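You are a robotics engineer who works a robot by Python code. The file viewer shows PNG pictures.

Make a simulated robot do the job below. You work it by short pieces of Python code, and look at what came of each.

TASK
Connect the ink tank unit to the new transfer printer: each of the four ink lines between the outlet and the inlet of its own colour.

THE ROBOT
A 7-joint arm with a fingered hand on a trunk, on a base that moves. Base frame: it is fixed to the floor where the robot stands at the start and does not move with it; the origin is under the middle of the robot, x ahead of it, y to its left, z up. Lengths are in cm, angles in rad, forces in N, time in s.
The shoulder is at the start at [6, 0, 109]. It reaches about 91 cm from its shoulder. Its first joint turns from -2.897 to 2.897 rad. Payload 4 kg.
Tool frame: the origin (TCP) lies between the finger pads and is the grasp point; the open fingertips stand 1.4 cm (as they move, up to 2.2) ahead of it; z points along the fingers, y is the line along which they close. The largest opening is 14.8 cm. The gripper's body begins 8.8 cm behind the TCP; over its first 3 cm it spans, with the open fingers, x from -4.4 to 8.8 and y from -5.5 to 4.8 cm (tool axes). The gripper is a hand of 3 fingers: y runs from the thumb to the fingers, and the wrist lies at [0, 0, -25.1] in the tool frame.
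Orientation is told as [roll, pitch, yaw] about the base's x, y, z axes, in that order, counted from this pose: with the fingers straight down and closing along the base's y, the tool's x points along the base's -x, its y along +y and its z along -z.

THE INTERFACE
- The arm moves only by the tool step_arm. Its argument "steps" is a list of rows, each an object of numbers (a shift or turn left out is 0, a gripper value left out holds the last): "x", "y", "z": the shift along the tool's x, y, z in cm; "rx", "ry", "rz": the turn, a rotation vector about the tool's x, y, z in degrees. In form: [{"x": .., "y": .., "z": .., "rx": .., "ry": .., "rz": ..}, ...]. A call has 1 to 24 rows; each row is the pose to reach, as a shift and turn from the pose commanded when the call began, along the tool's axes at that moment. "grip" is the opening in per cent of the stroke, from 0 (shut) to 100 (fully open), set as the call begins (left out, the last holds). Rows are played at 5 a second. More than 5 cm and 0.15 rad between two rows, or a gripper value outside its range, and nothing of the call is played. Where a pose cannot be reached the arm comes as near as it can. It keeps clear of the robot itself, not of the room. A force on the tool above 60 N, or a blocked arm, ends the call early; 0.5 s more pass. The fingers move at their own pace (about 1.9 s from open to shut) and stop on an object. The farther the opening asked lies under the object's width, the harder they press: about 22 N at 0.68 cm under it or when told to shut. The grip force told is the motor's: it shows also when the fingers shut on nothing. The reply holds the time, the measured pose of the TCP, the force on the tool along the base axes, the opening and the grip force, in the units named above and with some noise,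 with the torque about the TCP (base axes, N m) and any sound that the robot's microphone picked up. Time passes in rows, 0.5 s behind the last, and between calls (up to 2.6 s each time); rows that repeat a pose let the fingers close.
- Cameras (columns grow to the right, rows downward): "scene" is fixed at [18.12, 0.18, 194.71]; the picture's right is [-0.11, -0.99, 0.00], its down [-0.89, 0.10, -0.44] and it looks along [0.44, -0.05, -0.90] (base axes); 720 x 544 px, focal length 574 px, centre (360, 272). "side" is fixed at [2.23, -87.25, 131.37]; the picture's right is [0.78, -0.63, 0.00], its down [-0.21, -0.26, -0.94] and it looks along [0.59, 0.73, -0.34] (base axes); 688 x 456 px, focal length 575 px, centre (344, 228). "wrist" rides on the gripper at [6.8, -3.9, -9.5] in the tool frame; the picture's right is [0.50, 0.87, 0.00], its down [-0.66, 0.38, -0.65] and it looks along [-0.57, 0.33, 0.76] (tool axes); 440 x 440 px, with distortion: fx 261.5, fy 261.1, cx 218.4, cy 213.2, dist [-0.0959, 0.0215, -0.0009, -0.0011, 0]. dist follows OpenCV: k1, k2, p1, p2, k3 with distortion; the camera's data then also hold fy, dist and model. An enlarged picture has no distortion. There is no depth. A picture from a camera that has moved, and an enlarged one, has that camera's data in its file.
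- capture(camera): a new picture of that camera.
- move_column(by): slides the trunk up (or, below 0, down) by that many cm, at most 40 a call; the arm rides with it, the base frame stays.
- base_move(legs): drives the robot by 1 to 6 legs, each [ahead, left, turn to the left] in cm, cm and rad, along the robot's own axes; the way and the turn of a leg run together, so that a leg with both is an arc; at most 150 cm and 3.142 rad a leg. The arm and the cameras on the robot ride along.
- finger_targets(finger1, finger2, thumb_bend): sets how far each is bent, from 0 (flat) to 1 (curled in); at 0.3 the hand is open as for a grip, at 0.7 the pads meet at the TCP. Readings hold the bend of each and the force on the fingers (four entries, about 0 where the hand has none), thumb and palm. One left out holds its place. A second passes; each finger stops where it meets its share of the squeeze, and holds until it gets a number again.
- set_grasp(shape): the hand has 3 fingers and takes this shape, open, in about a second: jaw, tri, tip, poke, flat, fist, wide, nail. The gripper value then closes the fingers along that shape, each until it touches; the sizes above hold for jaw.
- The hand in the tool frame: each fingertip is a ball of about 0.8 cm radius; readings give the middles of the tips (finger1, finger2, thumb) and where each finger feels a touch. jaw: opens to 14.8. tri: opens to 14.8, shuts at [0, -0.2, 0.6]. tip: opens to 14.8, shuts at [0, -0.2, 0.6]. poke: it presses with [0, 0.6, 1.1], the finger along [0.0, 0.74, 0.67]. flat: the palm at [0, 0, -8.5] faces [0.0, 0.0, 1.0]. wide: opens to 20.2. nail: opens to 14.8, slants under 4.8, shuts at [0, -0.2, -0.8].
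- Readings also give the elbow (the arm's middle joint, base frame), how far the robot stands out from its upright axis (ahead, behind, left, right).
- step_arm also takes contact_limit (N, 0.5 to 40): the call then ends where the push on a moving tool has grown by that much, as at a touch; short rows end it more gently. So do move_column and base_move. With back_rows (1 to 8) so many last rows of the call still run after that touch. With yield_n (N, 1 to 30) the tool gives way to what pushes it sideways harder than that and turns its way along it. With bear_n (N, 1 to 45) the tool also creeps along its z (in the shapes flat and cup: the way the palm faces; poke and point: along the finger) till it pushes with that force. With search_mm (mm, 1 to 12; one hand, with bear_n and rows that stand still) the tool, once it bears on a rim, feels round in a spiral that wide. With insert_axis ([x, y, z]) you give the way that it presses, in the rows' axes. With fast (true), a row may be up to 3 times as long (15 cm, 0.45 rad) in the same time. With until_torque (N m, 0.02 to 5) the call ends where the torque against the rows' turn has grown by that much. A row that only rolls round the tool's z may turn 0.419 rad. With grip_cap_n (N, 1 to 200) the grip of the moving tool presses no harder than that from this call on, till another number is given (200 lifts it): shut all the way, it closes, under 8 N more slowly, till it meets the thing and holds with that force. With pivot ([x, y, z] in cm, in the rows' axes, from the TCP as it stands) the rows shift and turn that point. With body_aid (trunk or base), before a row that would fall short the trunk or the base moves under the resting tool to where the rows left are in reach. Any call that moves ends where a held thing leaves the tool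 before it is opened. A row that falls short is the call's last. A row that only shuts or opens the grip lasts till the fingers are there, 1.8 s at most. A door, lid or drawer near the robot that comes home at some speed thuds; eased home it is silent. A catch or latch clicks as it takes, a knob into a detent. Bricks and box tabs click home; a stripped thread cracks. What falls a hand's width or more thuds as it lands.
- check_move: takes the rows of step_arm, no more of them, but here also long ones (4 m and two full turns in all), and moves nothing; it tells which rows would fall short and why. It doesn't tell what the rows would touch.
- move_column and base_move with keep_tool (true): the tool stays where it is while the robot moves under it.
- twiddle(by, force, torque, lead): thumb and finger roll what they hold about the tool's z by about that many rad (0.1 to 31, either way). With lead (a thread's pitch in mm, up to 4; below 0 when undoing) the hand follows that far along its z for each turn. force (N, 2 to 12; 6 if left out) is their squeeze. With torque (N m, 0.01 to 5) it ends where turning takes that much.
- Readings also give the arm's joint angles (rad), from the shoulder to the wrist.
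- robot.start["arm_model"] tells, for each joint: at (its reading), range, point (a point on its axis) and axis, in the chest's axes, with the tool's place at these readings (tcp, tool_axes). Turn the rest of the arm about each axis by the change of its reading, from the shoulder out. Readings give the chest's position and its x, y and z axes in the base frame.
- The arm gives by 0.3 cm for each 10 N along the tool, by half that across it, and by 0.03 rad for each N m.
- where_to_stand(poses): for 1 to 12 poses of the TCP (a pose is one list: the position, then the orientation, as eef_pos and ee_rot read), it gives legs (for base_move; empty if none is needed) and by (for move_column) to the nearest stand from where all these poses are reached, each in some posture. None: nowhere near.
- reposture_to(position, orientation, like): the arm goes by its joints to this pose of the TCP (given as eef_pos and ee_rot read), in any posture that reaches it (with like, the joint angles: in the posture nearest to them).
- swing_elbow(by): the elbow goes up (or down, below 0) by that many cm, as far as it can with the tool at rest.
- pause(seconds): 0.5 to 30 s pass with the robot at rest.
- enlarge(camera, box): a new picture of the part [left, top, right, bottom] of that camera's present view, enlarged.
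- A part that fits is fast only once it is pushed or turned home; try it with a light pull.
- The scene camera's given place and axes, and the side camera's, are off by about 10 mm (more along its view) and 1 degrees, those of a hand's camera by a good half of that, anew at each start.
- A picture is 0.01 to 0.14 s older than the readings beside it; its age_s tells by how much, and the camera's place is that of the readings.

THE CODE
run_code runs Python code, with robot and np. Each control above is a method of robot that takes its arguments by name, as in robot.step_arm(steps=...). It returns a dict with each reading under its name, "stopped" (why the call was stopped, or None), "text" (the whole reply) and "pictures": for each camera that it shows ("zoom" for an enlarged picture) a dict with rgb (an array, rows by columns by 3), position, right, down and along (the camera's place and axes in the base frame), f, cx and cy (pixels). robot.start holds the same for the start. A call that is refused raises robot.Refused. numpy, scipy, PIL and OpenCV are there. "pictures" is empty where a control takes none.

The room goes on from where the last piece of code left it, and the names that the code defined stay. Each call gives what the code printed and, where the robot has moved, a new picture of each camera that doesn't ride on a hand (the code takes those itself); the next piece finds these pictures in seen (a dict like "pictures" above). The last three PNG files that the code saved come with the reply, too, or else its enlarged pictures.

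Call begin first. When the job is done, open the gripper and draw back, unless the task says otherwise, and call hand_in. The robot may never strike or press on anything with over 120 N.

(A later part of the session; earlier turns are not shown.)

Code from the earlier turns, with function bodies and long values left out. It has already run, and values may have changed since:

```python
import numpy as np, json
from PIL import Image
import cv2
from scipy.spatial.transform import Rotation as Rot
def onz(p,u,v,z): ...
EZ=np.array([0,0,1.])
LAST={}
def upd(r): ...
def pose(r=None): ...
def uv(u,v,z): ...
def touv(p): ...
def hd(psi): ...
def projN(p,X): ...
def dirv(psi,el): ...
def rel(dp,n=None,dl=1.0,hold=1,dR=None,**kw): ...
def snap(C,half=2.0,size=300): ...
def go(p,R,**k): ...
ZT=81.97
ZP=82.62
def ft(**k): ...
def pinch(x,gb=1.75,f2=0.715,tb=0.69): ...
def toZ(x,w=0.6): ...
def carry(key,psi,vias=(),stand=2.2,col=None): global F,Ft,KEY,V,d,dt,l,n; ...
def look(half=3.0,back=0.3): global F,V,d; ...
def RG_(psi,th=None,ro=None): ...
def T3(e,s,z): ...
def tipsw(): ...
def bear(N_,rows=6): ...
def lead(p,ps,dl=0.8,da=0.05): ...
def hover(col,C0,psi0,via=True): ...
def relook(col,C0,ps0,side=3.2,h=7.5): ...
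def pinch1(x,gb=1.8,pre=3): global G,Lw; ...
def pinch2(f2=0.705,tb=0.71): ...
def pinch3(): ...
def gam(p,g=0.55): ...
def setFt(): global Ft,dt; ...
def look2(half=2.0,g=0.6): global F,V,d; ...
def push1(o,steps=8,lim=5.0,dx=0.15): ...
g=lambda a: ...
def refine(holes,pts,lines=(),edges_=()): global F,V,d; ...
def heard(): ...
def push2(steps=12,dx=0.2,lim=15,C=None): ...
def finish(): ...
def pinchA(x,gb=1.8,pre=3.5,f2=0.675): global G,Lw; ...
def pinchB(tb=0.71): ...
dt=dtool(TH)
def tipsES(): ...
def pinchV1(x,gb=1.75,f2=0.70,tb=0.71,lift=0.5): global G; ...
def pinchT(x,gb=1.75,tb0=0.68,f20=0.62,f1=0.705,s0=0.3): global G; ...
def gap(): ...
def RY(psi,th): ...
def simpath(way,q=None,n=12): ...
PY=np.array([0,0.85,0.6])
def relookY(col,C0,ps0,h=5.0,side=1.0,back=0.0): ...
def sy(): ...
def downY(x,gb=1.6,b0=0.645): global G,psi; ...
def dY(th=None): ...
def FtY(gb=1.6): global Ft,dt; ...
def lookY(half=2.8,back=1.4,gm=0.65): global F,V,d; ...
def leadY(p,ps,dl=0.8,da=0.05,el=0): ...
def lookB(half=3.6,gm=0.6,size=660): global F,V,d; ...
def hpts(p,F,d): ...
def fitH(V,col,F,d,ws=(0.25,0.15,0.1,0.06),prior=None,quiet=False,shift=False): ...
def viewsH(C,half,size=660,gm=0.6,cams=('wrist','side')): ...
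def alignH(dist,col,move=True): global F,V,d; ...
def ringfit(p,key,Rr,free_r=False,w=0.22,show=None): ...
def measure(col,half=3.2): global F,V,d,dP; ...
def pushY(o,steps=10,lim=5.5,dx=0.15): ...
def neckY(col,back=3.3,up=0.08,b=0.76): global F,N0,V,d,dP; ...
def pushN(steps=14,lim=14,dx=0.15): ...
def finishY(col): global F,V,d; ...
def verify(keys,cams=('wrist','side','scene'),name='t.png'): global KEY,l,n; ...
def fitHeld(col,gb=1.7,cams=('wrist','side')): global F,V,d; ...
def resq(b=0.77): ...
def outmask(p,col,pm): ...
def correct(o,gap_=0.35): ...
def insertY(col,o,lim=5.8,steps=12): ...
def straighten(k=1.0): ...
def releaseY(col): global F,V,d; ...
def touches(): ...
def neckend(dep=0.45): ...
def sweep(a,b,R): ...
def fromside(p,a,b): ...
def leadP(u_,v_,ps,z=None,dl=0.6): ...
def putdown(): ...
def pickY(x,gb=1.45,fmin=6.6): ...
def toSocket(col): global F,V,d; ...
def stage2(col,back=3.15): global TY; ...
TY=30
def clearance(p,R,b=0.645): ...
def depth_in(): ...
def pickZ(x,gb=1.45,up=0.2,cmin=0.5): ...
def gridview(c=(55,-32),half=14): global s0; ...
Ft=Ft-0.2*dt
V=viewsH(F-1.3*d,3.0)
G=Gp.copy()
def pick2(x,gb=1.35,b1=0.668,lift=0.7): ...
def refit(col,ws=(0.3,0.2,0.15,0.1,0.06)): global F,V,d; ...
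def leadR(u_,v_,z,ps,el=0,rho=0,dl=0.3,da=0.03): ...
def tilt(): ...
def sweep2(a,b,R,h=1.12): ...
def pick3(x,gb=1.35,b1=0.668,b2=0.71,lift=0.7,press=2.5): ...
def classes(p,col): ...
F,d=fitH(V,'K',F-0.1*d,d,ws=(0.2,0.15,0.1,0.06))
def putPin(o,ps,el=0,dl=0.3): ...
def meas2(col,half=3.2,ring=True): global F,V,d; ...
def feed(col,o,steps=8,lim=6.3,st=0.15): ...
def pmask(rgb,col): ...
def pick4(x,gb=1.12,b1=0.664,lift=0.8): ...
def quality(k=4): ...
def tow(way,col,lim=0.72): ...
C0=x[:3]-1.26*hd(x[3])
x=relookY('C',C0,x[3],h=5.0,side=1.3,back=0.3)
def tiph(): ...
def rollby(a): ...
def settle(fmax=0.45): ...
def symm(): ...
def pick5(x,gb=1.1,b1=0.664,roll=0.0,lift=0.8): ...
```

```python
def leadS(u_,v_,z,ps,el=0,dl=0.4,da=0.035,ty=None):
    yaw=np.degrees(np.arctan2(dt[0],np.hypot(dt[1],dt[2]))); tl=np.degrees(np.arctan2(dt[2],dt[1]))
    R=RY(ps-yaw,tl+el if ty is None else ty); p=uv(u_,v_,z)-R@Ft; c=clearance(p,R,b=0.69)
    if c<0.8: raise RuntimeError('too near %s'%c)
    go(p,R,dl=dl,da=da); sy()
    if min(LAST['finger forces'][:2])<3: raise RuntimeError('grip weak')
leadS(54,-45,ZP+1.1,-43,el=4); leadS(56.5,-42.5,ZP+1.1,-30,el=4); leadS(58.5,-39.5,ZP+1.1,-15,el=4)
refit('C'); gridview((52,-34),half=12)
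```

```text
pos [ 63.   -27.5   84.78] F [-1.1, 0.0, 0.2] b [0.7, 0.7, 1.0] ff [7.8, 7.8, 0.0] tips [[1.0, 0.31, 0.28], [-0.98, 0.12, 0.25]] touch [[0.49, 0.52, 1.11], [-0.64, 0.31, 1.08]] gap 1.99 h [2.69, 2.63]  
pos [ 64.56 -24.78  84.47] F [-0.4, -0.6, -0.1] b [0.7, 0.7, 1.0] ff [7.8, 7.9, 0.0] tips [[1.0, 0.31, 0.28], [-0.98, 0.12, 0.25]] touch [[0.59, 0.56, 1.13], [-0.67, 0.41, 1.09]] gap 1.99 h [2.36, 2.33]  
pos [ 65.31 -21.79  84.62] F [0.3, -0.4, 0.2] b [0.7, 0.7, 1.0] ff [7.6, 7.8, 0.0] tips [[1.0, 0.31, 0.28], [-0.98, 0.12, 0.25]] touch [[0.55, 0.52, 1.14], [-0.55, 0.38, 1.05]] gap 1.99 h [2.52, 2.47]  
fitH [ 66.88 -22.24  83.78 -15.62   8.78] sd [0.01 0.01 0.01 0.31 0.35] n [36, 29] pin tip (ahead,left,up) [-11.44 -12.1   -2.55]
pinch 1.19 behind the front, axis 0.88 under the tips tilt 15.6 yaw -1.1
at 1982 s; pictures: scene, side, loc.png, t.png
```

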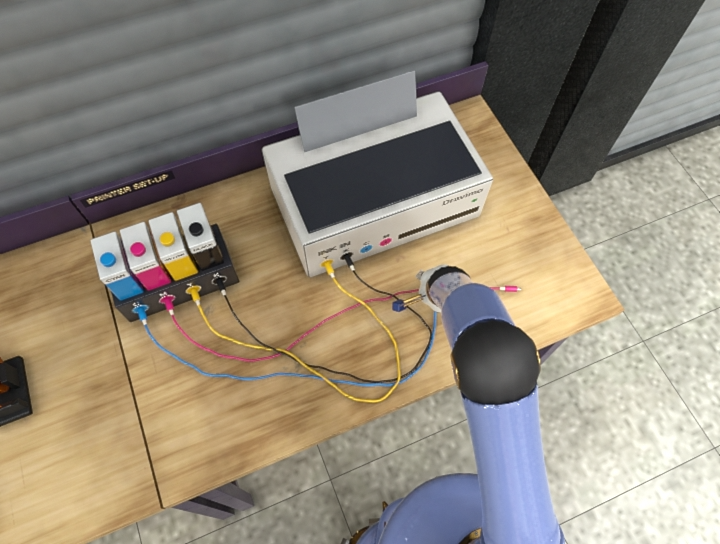

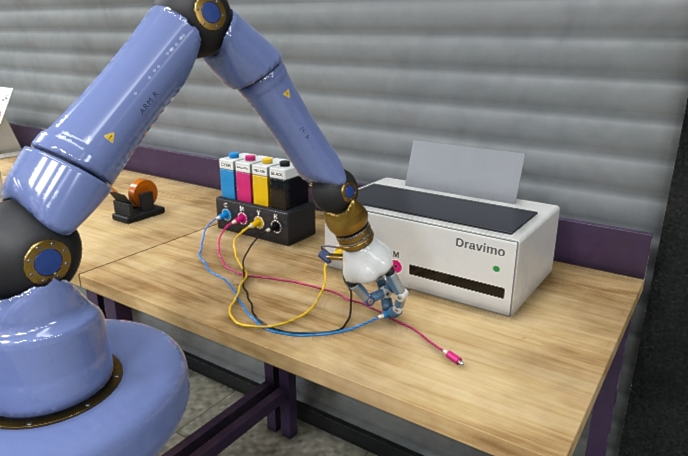

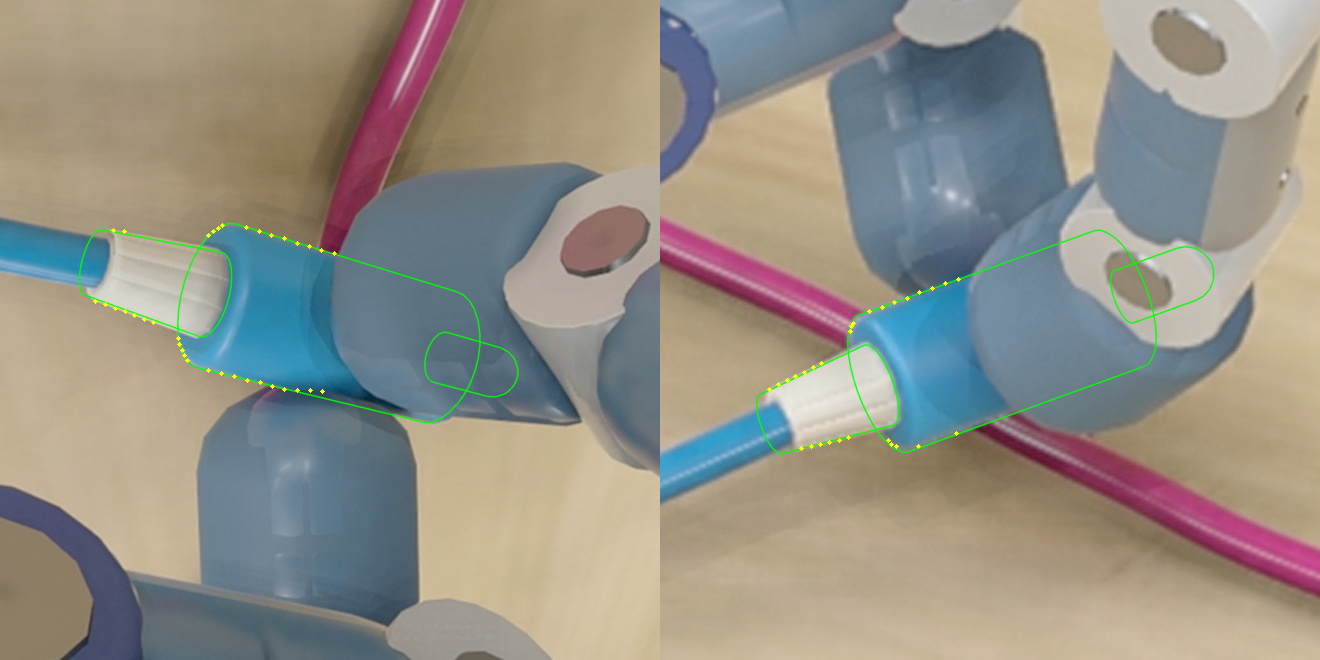

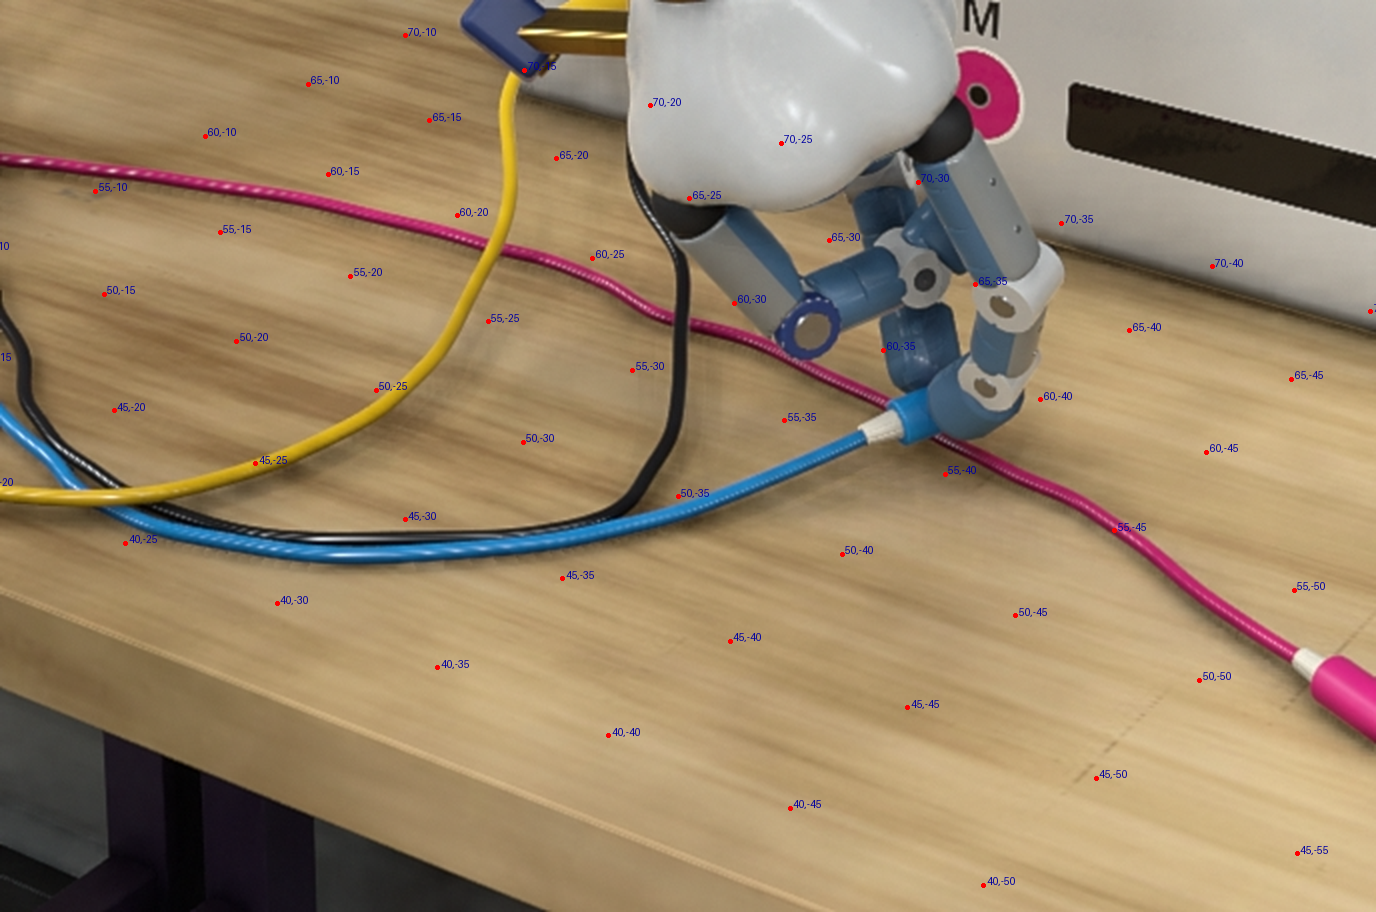

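```python
def propline(V,F,d,col='M',zc=0.22):
    dh=np.r_[d[:2],0]; dh/=np.linalg.norm(dh); lt=np.cross(EZ,dh); out=[]
    for p in V:
        pm=classes(p,col)[0]; pm=cv2.morphologyEx(pm.astype(np.uint8),cv2.MORPH_OPEN,np.ones((9,9),np.uint8))
        vs,us=np.nonzero(pm[::4,::4]); X=np.array([onz(p,u*4+.5,v*4+.5,ZT+zc) for u,v in zip(us,vs)])
        s=-(X-F)@dh; t=(X-F)@lt; row=[]
        for t0 in np.arange(-3.5,3.6,0.5):
            k=(abs(t-t0)<0.12)&(s>0.5)&(s<4.5)
            if k.sum()>8: row.append((round(float(t0),1),round(float((np.percentile(s[k],3)+np.percentile(s[k],97))/2),2),round(float(np.ptp(s[k])),2)))
        print(row); out.append(row)
    return out
_=propline(V,F,d)
```

```text
[(0.0, 0.61, 0.22), (0.5, 0.71, 0.42), (1.0, 0.79, 0.52), (1.5, 0.9, 0.53), (2.0, 0.98, 0.54), (2.5, 1.09, 0.55)]
[(0.0, 0.62, 0.2), (0.5, 0.7, 0.38), (3.0, 1.35, 0.21), (3.5, 1.28, 0.7)]
at 1982 s; pictures: none, as the robot has not moved
```

```python
dh=np.r_[d[:2],0]; dh/=np.linalg.norm(dh); X0=F-0.6*dh; tgt=X0+2.2*hd(-12); q=touv(tgt)
leadS(q[0],q[1],ZP+0.45,-12,el=-9,dl=0.3); refit('C')
def propline(V,F,d,col='M',zc=0.22):
    dh=np.r_[d[:2],0]; dh/=np.linalg.norm(dh); lt=np.cross(EZ,dh); out=[]
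    for p in V:
        pm=classes(p,col)[0]; pm=cv2.morphologyEx(pm.astype(np.uint8),cv2.MORPH_OPEN,np.ones((9,9),np.uint8))
        vs,us=np.nonzero(pm[::4,::4])
        if len(us)<10: continue
        X=np.array([onz(p,u*4+.5,v*4+.5,ZT+zc) for u,v in zip(us,vs)])
        s=-(X-F)@dh; t=(X-F)@lt; row=[]
        for t0 in np.arange(-3.5,3.6,0.5):
            k=(abs(t-t0)<0.12)&(s>-1)&(s<4.5)
            if k.sum()>8: row.append((round(float(t0),1),round(float((np.percentile(s[k],3)+np.percentile(s[k],97))/2),2),round(float(np.ptp(s[k])),2)))
        print(row); out.append(row)
    return out
_=propline(V,F,d)
```

```text
pos [ 67.28 -22.2   84.35] F [0.7, -0.2, -0.4] b [0.7, 0.7, 1.0] ff [8.0, 8.0, 0.1] tips [[1.0, 0.31, 0.28], [-0.98, 0.12, 0.25]] touch [[0.6, 0.45, 1.1], [-0.55, 0.45, 1.09]] gap 1.99 h [2.14, 2.14]  
fitH [ 68.55 -22.44  83.05 -12.23  -4.75] sd [0.01 0.01 0.01 0.24 0.23] n [39, 40] pin tip (ahead,left,up) [ -9.85 -12.72  -3.49]
pinch 1.13 behind the front, axis 0.96 under the tips tilt 11.4 yaw -1.4
[(-3.5, 1.11, 0.46), (-3.0, 1.3, 0.44), (-2.5, 1.5, 0.46), (-2.0, 1.65, 0.47), (0.5, 2.31, 0.43), (1.0, 2.41, 0.42), (1.5, 2.48, 0.43), (2.0, 2.53, 0.45)]
[(-3.5, 1.04, 0.79), (-3.0, 1.22, 0.82), (-2.5, 1.41, 0.82), (-2.0, 1.57, 0.76), (-1.5, 1.71, 0.73), (-1.0, 1.82, 0.73), (-0.5, 1.96, 0.76), (0.0, 2.11, 0.74), (0.5, 2.25, 0.67), (1.0, 2.37, 0.58), (2.5, 2.57, 0.62), (3.0, 2.64, 0.65), (3.5, 2.56, 0.31)]
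at 1986 s; pictures: scene, side, loc.png
```

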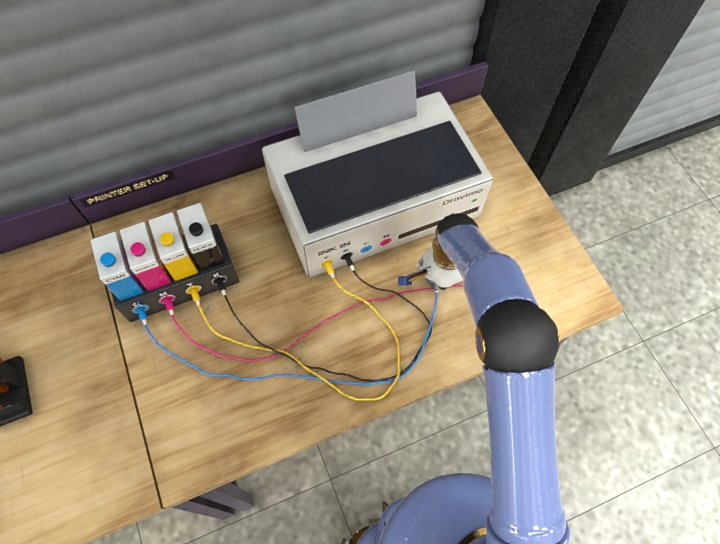

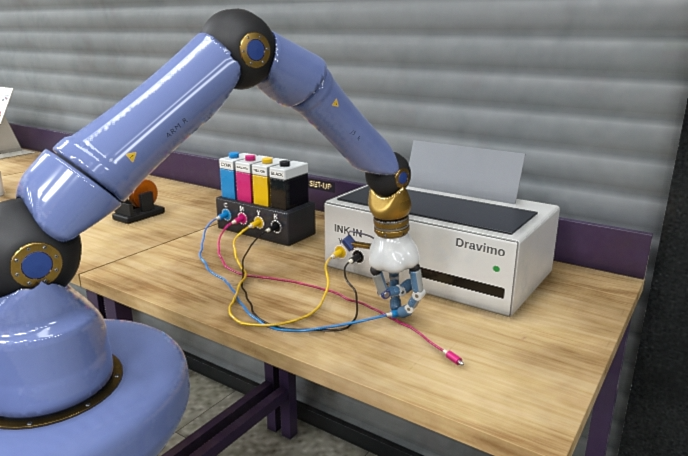

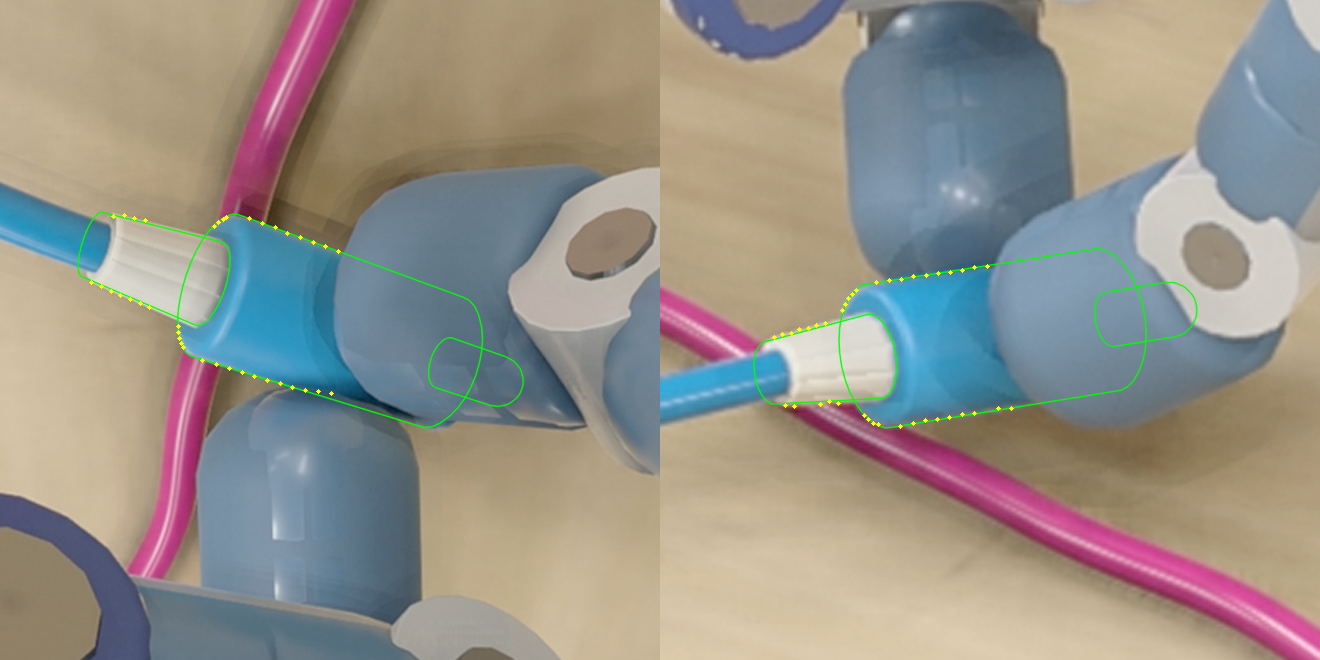

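```python
q=touv(F+0.08*hd(-12)+0.2*np.cross(EZ,hd(-12)))
leadS(q[0],q[1],ZP+0.4,-7,el=-6,dl=0.2)
rel([0,0,-0.7],n=14,contact_limit=1.2); upd(robot.pause(seconds=0.5)); sy(); refit('C'); _=propline(V,F,d); Image.open('loc.png').save('t.png')
ft(finger1=0.65,finger2=0.65); upd(robot.pause(seconds=0.5)); sy()
V=viewsH(F-1.3*d,3.0); F,d=fitH(V,'C',F,dirv(-10,-10),ws=(0.3,0.2,0.15,0.1,0.06)); _=propline(V,F,d)
```

```text
pos [ 67.46 -22.14  84.24] F [0.0, -0.1, 0.1] b [0.7, 0.7, 1.0] ff [8.0, 8.1, 0.0] tips [[1.0, 0.31, 0.28], [-0.98, 0.12, 0.25]] touch [[0.63, 0.51, 1.15], [-0.51, 0.32, 1.12]] gap 1.99 h [2.02, 2.04]  
pos [ 67.63 -22.16  83.85] F [0.4, -0.02, 1.46] b [0.7, 0.7, 1.0] ff [8.6, 8.6, 0.0] tips [[1.0, 0.31, 0.28], [-0.98, 0.12, 0.25]] touch [[0.6, 0.52, 1.09], [-0.55, 0.35, 1.03]] gap 1.99 h [1.63, 1.65]  
fitH [ 68.85 -22.26  82.56  -7.93  -8.67] sd [0.01 0.01 0.01 0.26 0.24] n [44, 33] pin tip (ahead,left,up) [ -9.49 -12.56  -4.04]
pinch 1.13 behind the front, axis 0.89 under the tips tilt 14.1 yaw -2.3
[(-3.5, 1.62, 0.46), (-3.0, 1.77, 0.47), (-2.5, 1.94, 0.47), (-2.0, 2.07, 0.43), (-1.5, 2.17, 0.43), (0.0, 2.6, 0.14), (0.5, 2.56, 0.41), (1.0, 2.62, 0.43), (1.5, 2.65, 0.42), (2.0, 2.67, 0.43), (2.5, 2.69, 0.43)]
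[(-3.5, 1.68, 0.78), (-3.0, 1.84, 0.81), (-2.5, 1.98, 0.8), (-2.0, 2.13, 0.75), (-1.5, 2.24, 0.72), (-1.0, 2.31, 0.75), (-0.5, 2.41, 0.77), (0.0, 2.6, 0.62), (0.5, 2.71, 0.51), (2.0, 2.75, 0.59), (2.5, 2.77, 0.61), (3.0, 2.66, 0.34)]
pos [ 67.63 -22.14  83.85] F [0.0, -0.31, -0.41] b [0.65, 0.65, 1.0] ff [0.1, 0.0, 0.0] tips [[1.53, 0.74, 0.52], [-1.47, 0.86, 0.67]] touch [None, None] gap 3.01 h [1.43, 1.3]  
fitH [ 68.81 -22.49  82.71 -14.53  -6.62] sd [0.01 0.01 0.01 0.16 0.15] n [60, 56] pin tip (ahead,left,up) [ -9.64 -12.86  -3.85]
[(-3.5, 1.18, 0.48), (-3.0, 1.41, 0.5), (-2.5, 1.64, 0.51), (-2.0, 1.83, 0.46), (-1.5, 1.99, 0.45), (0.0, 2.6, 0.19), (0.5, 2.63, 0.44), (1.0, 2.74, 0.46), (1.5, 2.84, 0.45), (2.0, 2.92, 0.45), (2.5, 2.92, 0.31)]
[(-3.5, 1.25, 0.82), (-3.0, 1.45, 0.88), (-2.5, 1.68, 0.85), (-2.0, 1.88, 0.82), (-1.5, 2.04, 0.76), (-1.0, 2.19, 0.76), (-0.5, 2.35, 0.8), (0.0, 2.51, 0.77), (0.5, 2.74, 0.57), (2.0, 3.02, 0.62), (2.5, 3.07, 0.62), (3.0, 3.0, 0.31)]
at 1992 s; pictures: scene, side, t.png, loc.png
```

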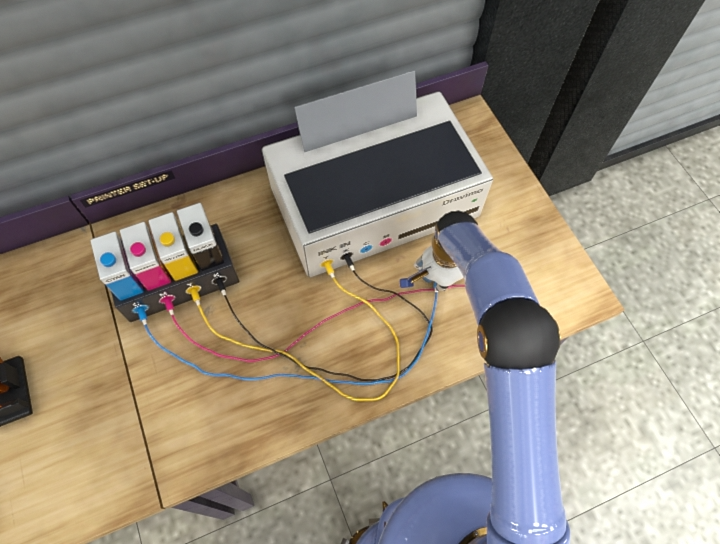

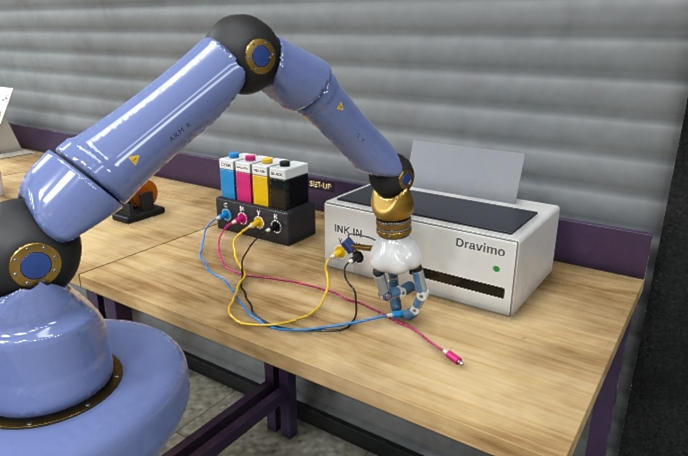

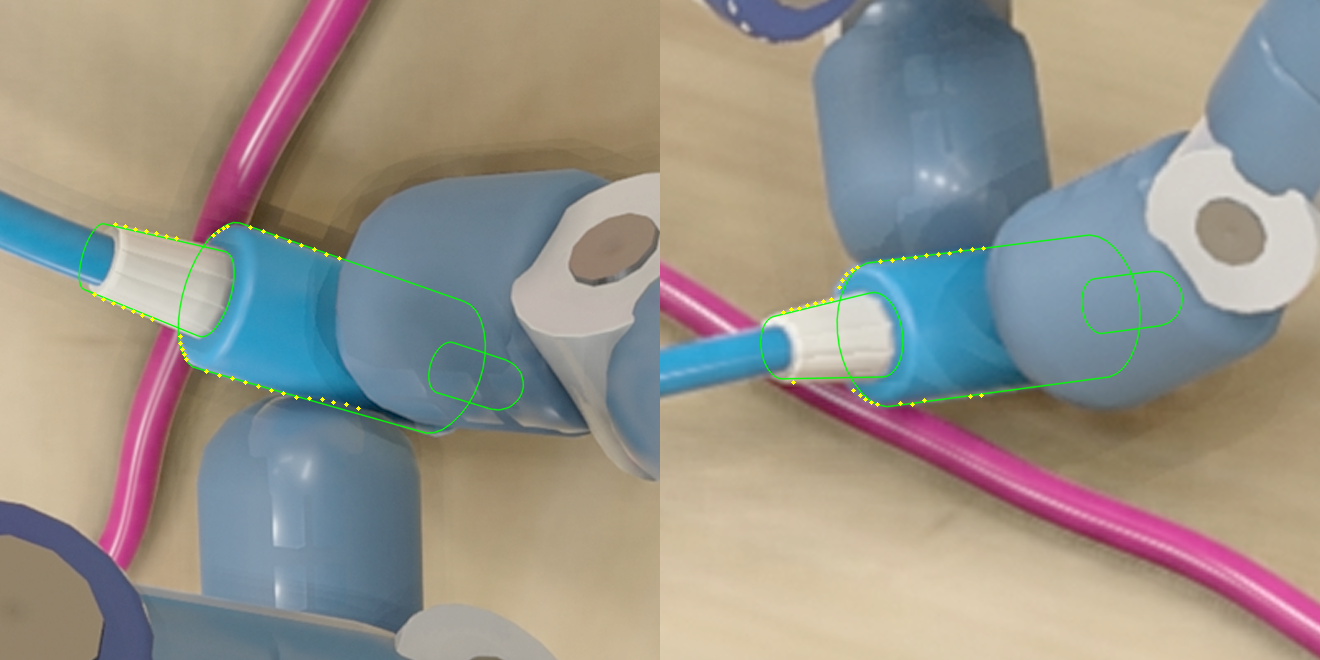

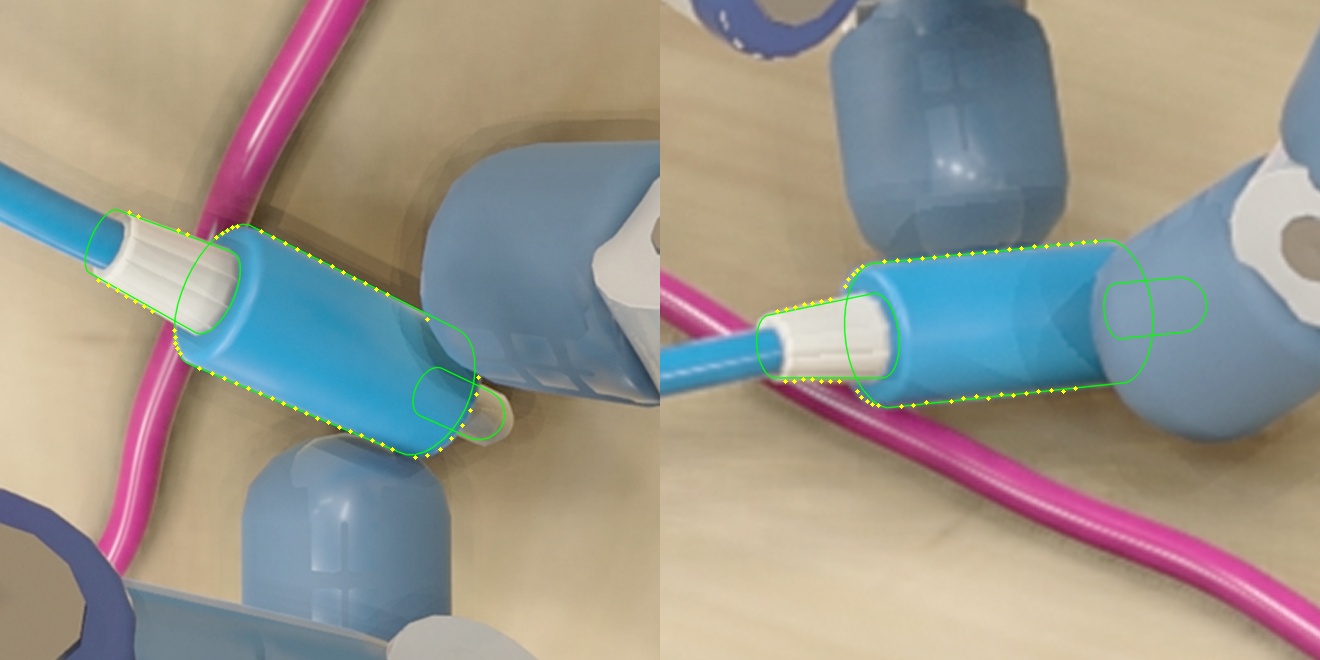

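```python
def pickProp(col,gb=1.1,tilt_=29,dps=0,b1=0.664):
    global G,F,d,V
    ps=np.degrees(np.arctan2(d[1],d[0]))+dps; el=np.degrees(np.arcsin(d[2])); R=RY(ps,tilt_+el); G=F-gb*d; print('pinch point over table',G[2]-ZT)
    rel([0,0,0.6],n=2); ft(finger1=0.645,finger2=0.645)
    go(np.r_[G[:2],ZT+2.0]-R@PY,R,dl=0.3,da=0.04,contact_limit=3); upd(robot.pause(seconds=0.5))
    e=G-(pose()[0]+pose()[1]@PY); e[2]=-0.45; rel(e,n=3,hold=2,contact_limit=3); sy()
    ft(finger1=b1,finger2=b1); upd(robot.pause(seconds=0.5)); sy(); ims=[snap(G,3,330)]
    rel([0,0,-0.8],n=18,contact_limit=1.3); upd(robot.pause(seconds=0.5)); sy(); ims.append(snap(G,3,330))
    Image.fromarray(g(np.hstack(ims))).save('t.png')
    V=viewsH(F-1.3*d,3.0); F,d=fitH(V,col,F,d,ws=(0.3,0.2,0.15,0.1,0.06)); setFt(); depth_in()
pickProp('C',dps=2)
```

```text
pinch point over table 0.8674135978144619
pos [ 66.69 -22.11  83.74] F [0.09, 0.13, -0.2] b [0.64, 0.64, 1.0] ff [0.0, 0.1, 0.1] tips [[1.64, 0.9, 0.49], [-1.67, 0.86, 0.63]] touch [None, None] gap 3.31 h [1.66, 1.51]  
pos [ 66.7  -22.11  83.74] F [-0.19, 0.29, 0.02] b [0.66, 0.66, 1.0] ff [0.0, 0.1, 0.0] tips [[1.4, 0.88, 0.63], [-1.38, 0.79, 0.54]] touch [None, None] gap 2.78 h [1.52, 1.57]  
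pos [ 66.69 -22.2   83.45] F [0.03, -0.29, 1.72] b [0.66, 0.66, 1.0] ff [3.2, 0.4, 0.0] tips [[1.22, 0.75, 0.73], [-1.39, 0.79, 0.65]] touch [[1.43, 0.43, 1.45], [-0.61, 0.78, 0.68]] gap 2.61 h [1.09, 1.18]  
fitH [ 68.65 -22.76  82.75 -14.44  -3.79] sd [0.01 0.01 0.01 0.18 0.14] n [48, 41] pin tip (ahead,left,up) [ -9.86 -13.08  -3.77]
pinch 1.08 behind the front, axis 0.28 under the tips tilt 26.1 yaw -2.1
at 2003 s; pictures: scene, side, t.png, loc.png
```

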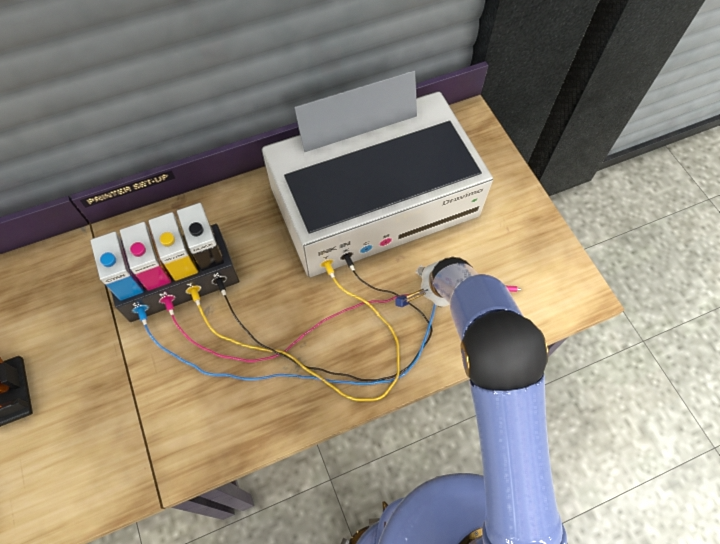

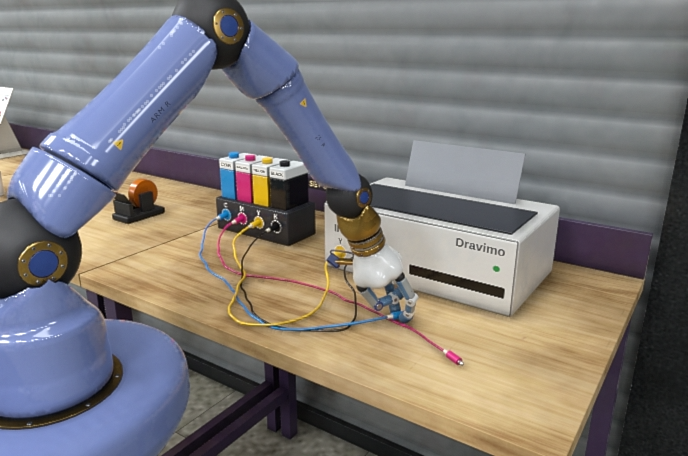

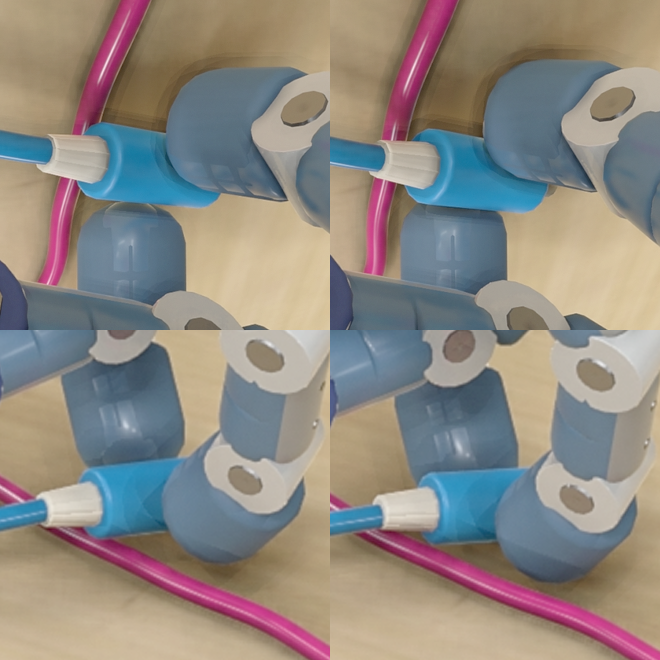

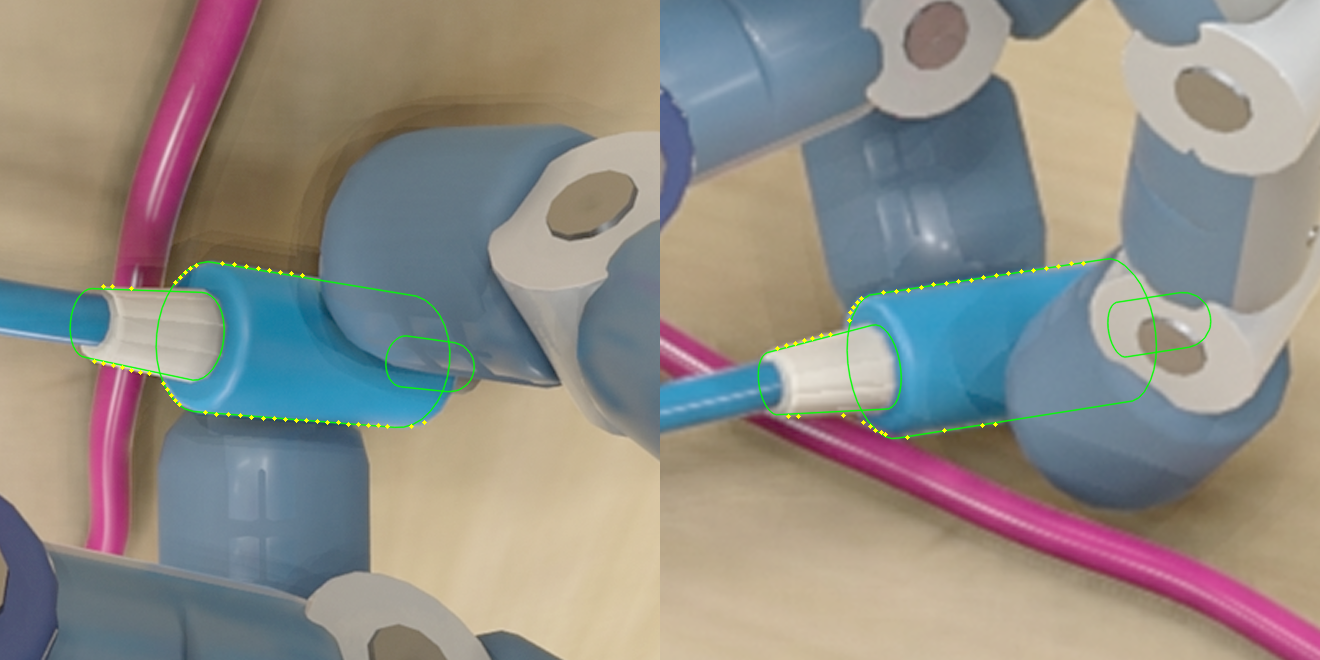

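```python
settle(0.8)
ft(finger1=0.77,finger2=0.77); upd(robot.pause(seconds=0.5)); sy()
rel([0,0,0.9],n=3,hold=3); sy(); quality(3); print('asym',symm()); refit('C')
```

```text
pos [ 66.67 -22.24  83.45] F [0.09, -0.07, 0.18] b [0.66, 0.66, 1.0] ff [0.0, 0.1, 0.0] tips [[1.58, 0.29, 0.45], [-1.28, 0.9, 0.63]] touch [None, None] gap 2.93 h [1.18, 1.23]  
pos [ 66.69 -22.21  83.49] F [0.33, 0.34, 2.38] b [0.71, 0.69, 1.0] ff [9.4, 8.5, 0.0] tips [[0.91, 0.41, 0.24], [-1.15, 0.19, 0.38]] touch [[0.42, 0.46, 0.64], [-0.72, 0.28, 0.75]] gap 2.08 h [1.45, 1.24]  
pos [ 66.77 -22.1   84.33] F [-0.41, -0.04, -0.15] b [0.71, 0.69, 1.0] ff [8.0, 7.7, 0.1] tips [[0.91, 0.41, 0.24], [-1.23, 0.13, 0.43]] touch [[0.42, 0.36, 0.57], [-0.73, 0.19, 0.66]] gap 2.17 h [2.29, 2.01]  
touch below tips [0.37 0.2 ] sep 1.11 forces [8.  7.7] tips [[0.91, 0.41, 0.24], [-1.23, 0.13, 0.43]]
asym [-0.32  0.28 -0.19]
fitH [ 68.63 -22.76  83.19 -16.11  -7.73] sd [0.02 0.02 0.02 0.53 0.36] n [21, 26] pin tip (ahead,left,up) [ -9.9  -13.09  -3.39]
pinch 1.69 behind the front, axis 0.71 under the tips tilt 29.9 yaw -3.7
at 2013 s; pictures: scene, side, loc.png
```

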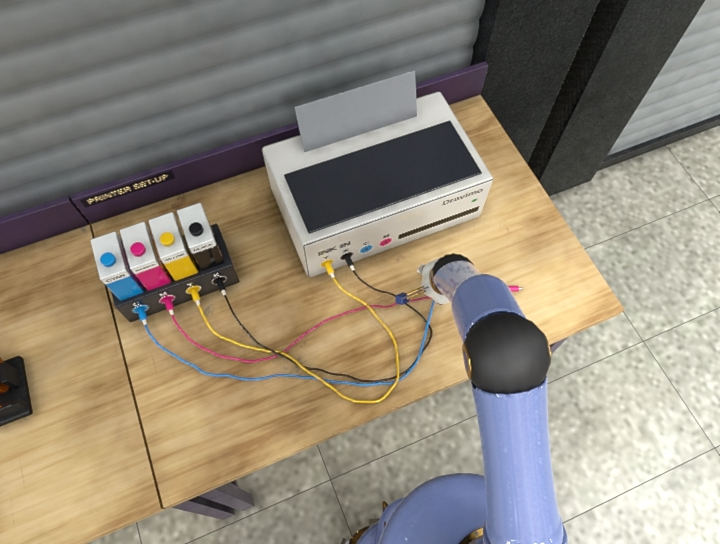

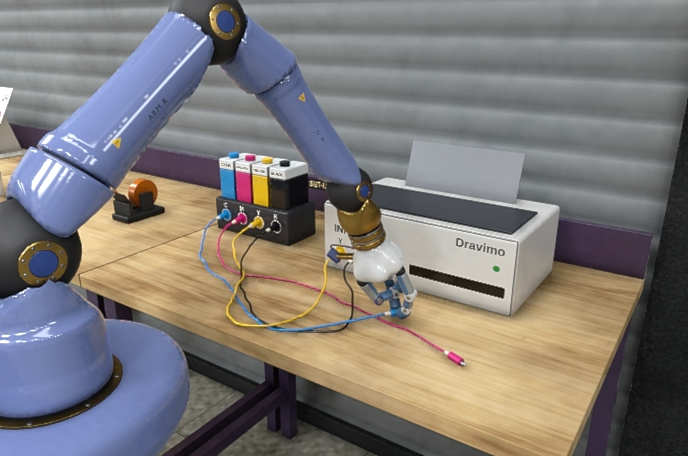

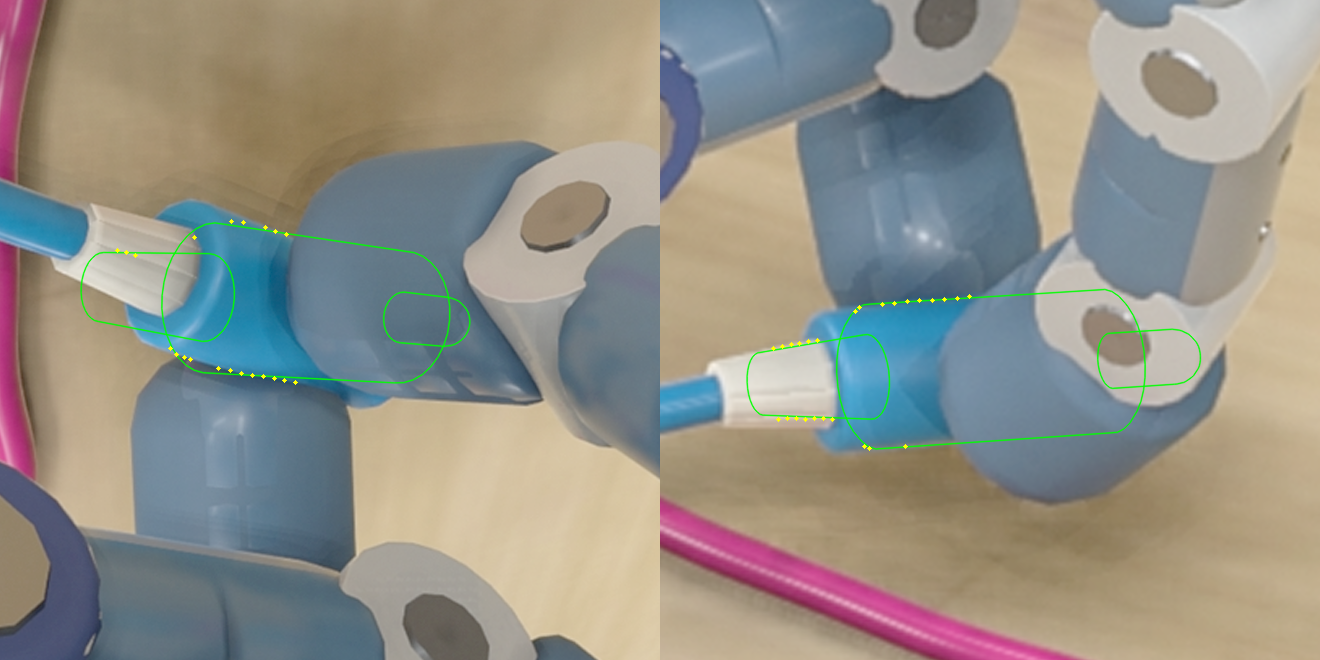

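```python
def multifit(col,F0,d0):
    global F,d
    best=None; ps0=np.degrees(np.arctan2(d0[1],d0[0])); el0=np.degrees(np.arcsin(d0[2])); C=F0-1.3*d0
    ms=[classes(p,col) for p in V]
    def score(F_,d_):
        s=0
        for p,(pm,wm) in zip(V,ms):
            b=np.cross(EZ,d_); b/=np.linalg.norm(b); c=np.cross(d_,b); t=np.linspace(0,2*np.pi,20,endpoint=False); ring=np.cos(t)[:,None]*b+np.sin(t)[:,None]*c
            A=np.zeros(pm.shape,np.uint8); B=A.copy()
            cv2.fillConvexPoly(A,cv2.convexHull(projN(p,np.vstack([F_+0.65*ring,F_-2.52*d_+0.65*ring])).astype(np.int32)),1)
            cv2.fillConvexPoly(B,cv2.convexHull(projN(p,np.vstack([F_-2.52*d_+0.42*ring,F_-3.62*d_+0.3*ring])).astype(np.int32)),1)
            A=A.astype(bool); B=B.astype(bool)
            s+=(A&~B&pm).sum()-0.5*(A&~B&wm).sum()+1.5*(B&wm).sum()-0.7*(B&~wm).sum()
        return s
    from scipy.optimize import minimize
    for dp in (-12,0,12):
        f=lambda x:-score(C+0.2*x[:3]+1.3*dirv(ps0+5*x[3],el0+5*x[4]),dirv(ps0+5*x[3],el0+5*x[4]))
        x0=np.array([0,0,0,dp/5,0.]); r=minimize(f,x0,method='Nelder-Mead',options=dict(initial_simplex=np.vstack([x0,x0+np.eye(5)*1.2]),maxfev=220,xatol=.05,fatol=20))
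        if best is None or r.fun<best.fun: best=r
    x=best.x; dd=dirv(ps0+5*x[3],el0+5*x[4]); F,d=fitH(V,col,C+0.2*x[:3]+1.3*dd,dd,ws=(0.15,0.1,0.06)); setFt(); depth_in()
multifit('C',F-0.25*d,d)
```

```text
fitH [ 68.18 -22.83  83.41 -23.95  -1.47] sd [0.01 0.01 0.01 0.3  0.27] n [45, 33] pin tip (ahead,left,up) [-10.42 -13.14  -3.08]
pinch 1.20 behind the front, axis 0.68 under the tips tilt 23.7 yaw -11.6
at 2013 s; pictures: loc.png
```

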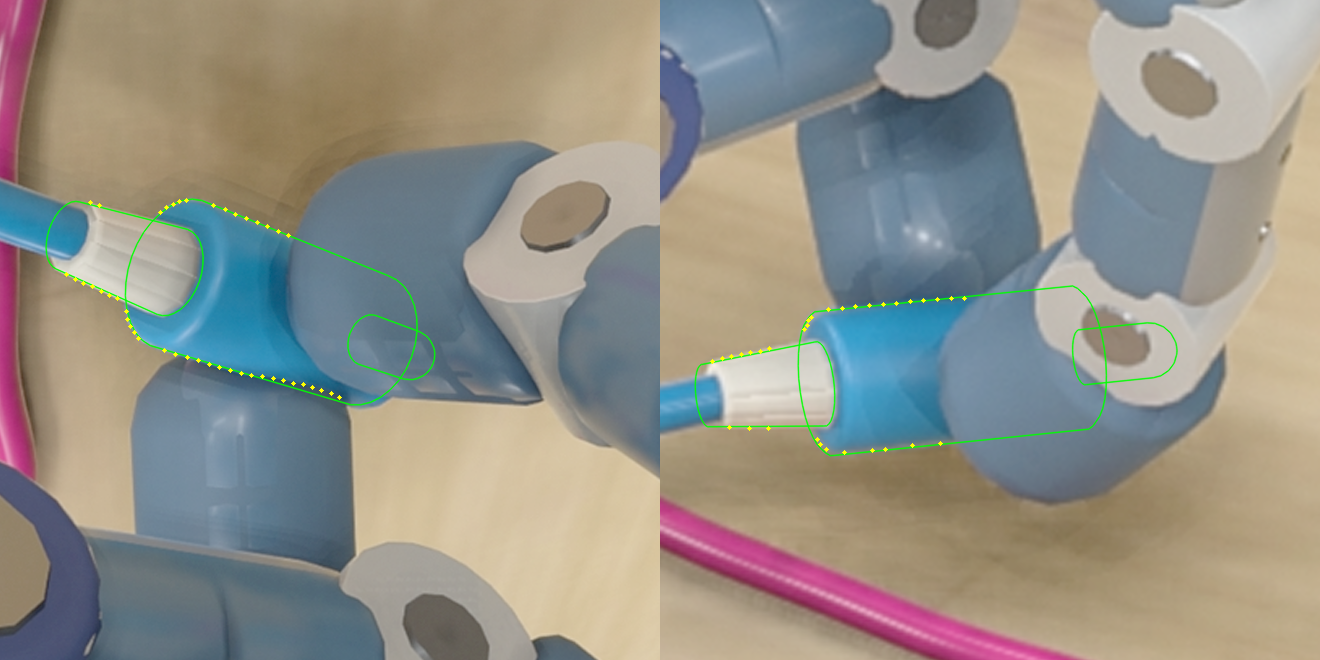

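```python
q=touv(F+1.0*hd(-15)); leadS(q[0],q[1],ZP+0.45,-18,el=5,dl=0.3)
rel([0,0,-0.6],n=12,contact_limit=1.5); sy()
for i in range(8):
    rel([0,0,-0.12],n=2,hold=2); sy()
    if LAST['mean force'][2]>13: break
```

```text
pos [ 67.66 -22.22  83.74] F [0.2, -0.1, 0.2] b [0.71, 0.69, 1.0] ff [8.1, 7.8, 0.0] tips [[0.8, 0.37, 0.17], [-1.23, 0.13, 0.43]] touch [[0.4, 0.35, 0.57], [-0.68, 0.26, 0.83]] gap 2.06 h [1.8, 1.46]  
pos [ 67.59 -22.62  83.39] F [-0.4, -1.1, 0.8] b [0.71, 0.69, 1.0] ff [8.8, 9.2, 0.0] tips [[0.79, 0.47, 0.25], [-1.23, 0.13, 0.43]] touch [[0.27, 0.28, 0.54], [-0.75, 0.1, 0.82]] gap 2.06 h [1.42, 1.11] STOP stopped in row 8: the force on the tool changed by as much a 
pos [ 67.58 -22.62  83.38] F [-0.13, -0.38, 2.86] b [0.71, 0.69, 1.0] ff [9.0, 11.0, 0.1] tips [[0.79, 0.47, 0.25], [-1.23, 0.13, 0.43]] touch [[0.27, 0.35, 0.52], [-0.79, 0.02, 0.98]] gap 2.06 h [1.41, 1.1]  
pos [ 67.58 -22.62  83.37] F [-0.35, -0.18, 5.05] b [0.71, 0.69, 1.0] ff [9.8, 13.1, 0.0] tips [[0.79, 0.47, 0.25], [-1.23, 0.13, 0.43]] touch [[0.28, 0.38, 0.62], [-0.88, 0.01, 0.95]] gap 2.06 h [1.4, 1.09]  
pos [ 67.58 -22.65  83.35] F [-0.32, 0.51, 7.73] b [0.71, 0.7, 1.0] ff [10.6, 15.3, 0.1] tips [[0.79, 0.47, 0.25], [-1.23, 0.13, 0.43]] touch [[0.32, 0.36, 0.46], [-0.94, -0.12, 0.96]] gap 2.06 h [1.39, 1.07]  
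pos [ 67.55 -22.66  83.37] F [-0.6, 0.5, 9.74] b [0.71, 0.7, 1.0] ff [9.0, 10.1, 0.1] tips [[0.79, 0.47, 0.25], [-1.23, 0.13, 0.43]] touch [[0.28, 0.41, 0.53], [-0.84, 0.08, 0.84]] gap 2.06 h [1.4, 1.09] STOP stopped in row 4: the held thing left the tool; the commande 
pos [ 67.6  -22.66  83.37] F [-1.14, -0.64, 2.81] b [0.71, 0.7, 1.0] ff [8.8, 11.4, 0.1] tips [[0.79, 0.47, 0.25], [-1.21, 0.03, 0.38]] touch [[0.39, 0.27, 0.44], [-0.81, -0.04, 0.9]] gap 2.05 h [1.4, 1.09]  
pos [ 67.59 -22.66  83.35] F [-0.67, -0.74, 4.87] b [0.71, 0.7, 1.0] ff [9.5, 13.8, 0.0] tips [[0.79, 0.47, 0.25], [-1.17, 0.08, 0.38]] touch [[0.38, 0.34, 0.5], [-0.99, -0.1, 0.99]] gap 2.00 h [1.39, 1.09]  
pos [ 67.62 -22.67  83.35] F [-1.86, 0.3, 7.91] b [0.71, 0.7, 1.0] ff [10.5, 15.9, 0.0] tips [[0.79, 0.47, 0.25], [-1.22, 0.06, 0.41]] touch [[0.33, 0.39, 0.51], [-0.85, -0.14, 0.9]] gap 2.06 h [1.39, 1.06]  
pos [ 67.7  -22.46  83.29] F [0.1, -0.4, 1.5] b [0.71, 0.7, 1.0] ff [8.7, 10.0, 0.1] tips [[0.79, 0.47, 0.25], [-1.22, 0.06, 0.41]] touch [[0.32, 0.31, 0.5], [-0.77, 0.13, 0.88]] gap 2.06 h [1.33, 1.0] STOP stopped in row 3: the held thing left the tool; the commande 
Traceback (most recent call last):
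  File "code260", line 5, in <module>
    if LAST['mean force'][2]>13: break
       ~~~~^^^^^^^^^^^^^^
KeyError: 'mean force'
at 2025 s; pictures: scene, side
```

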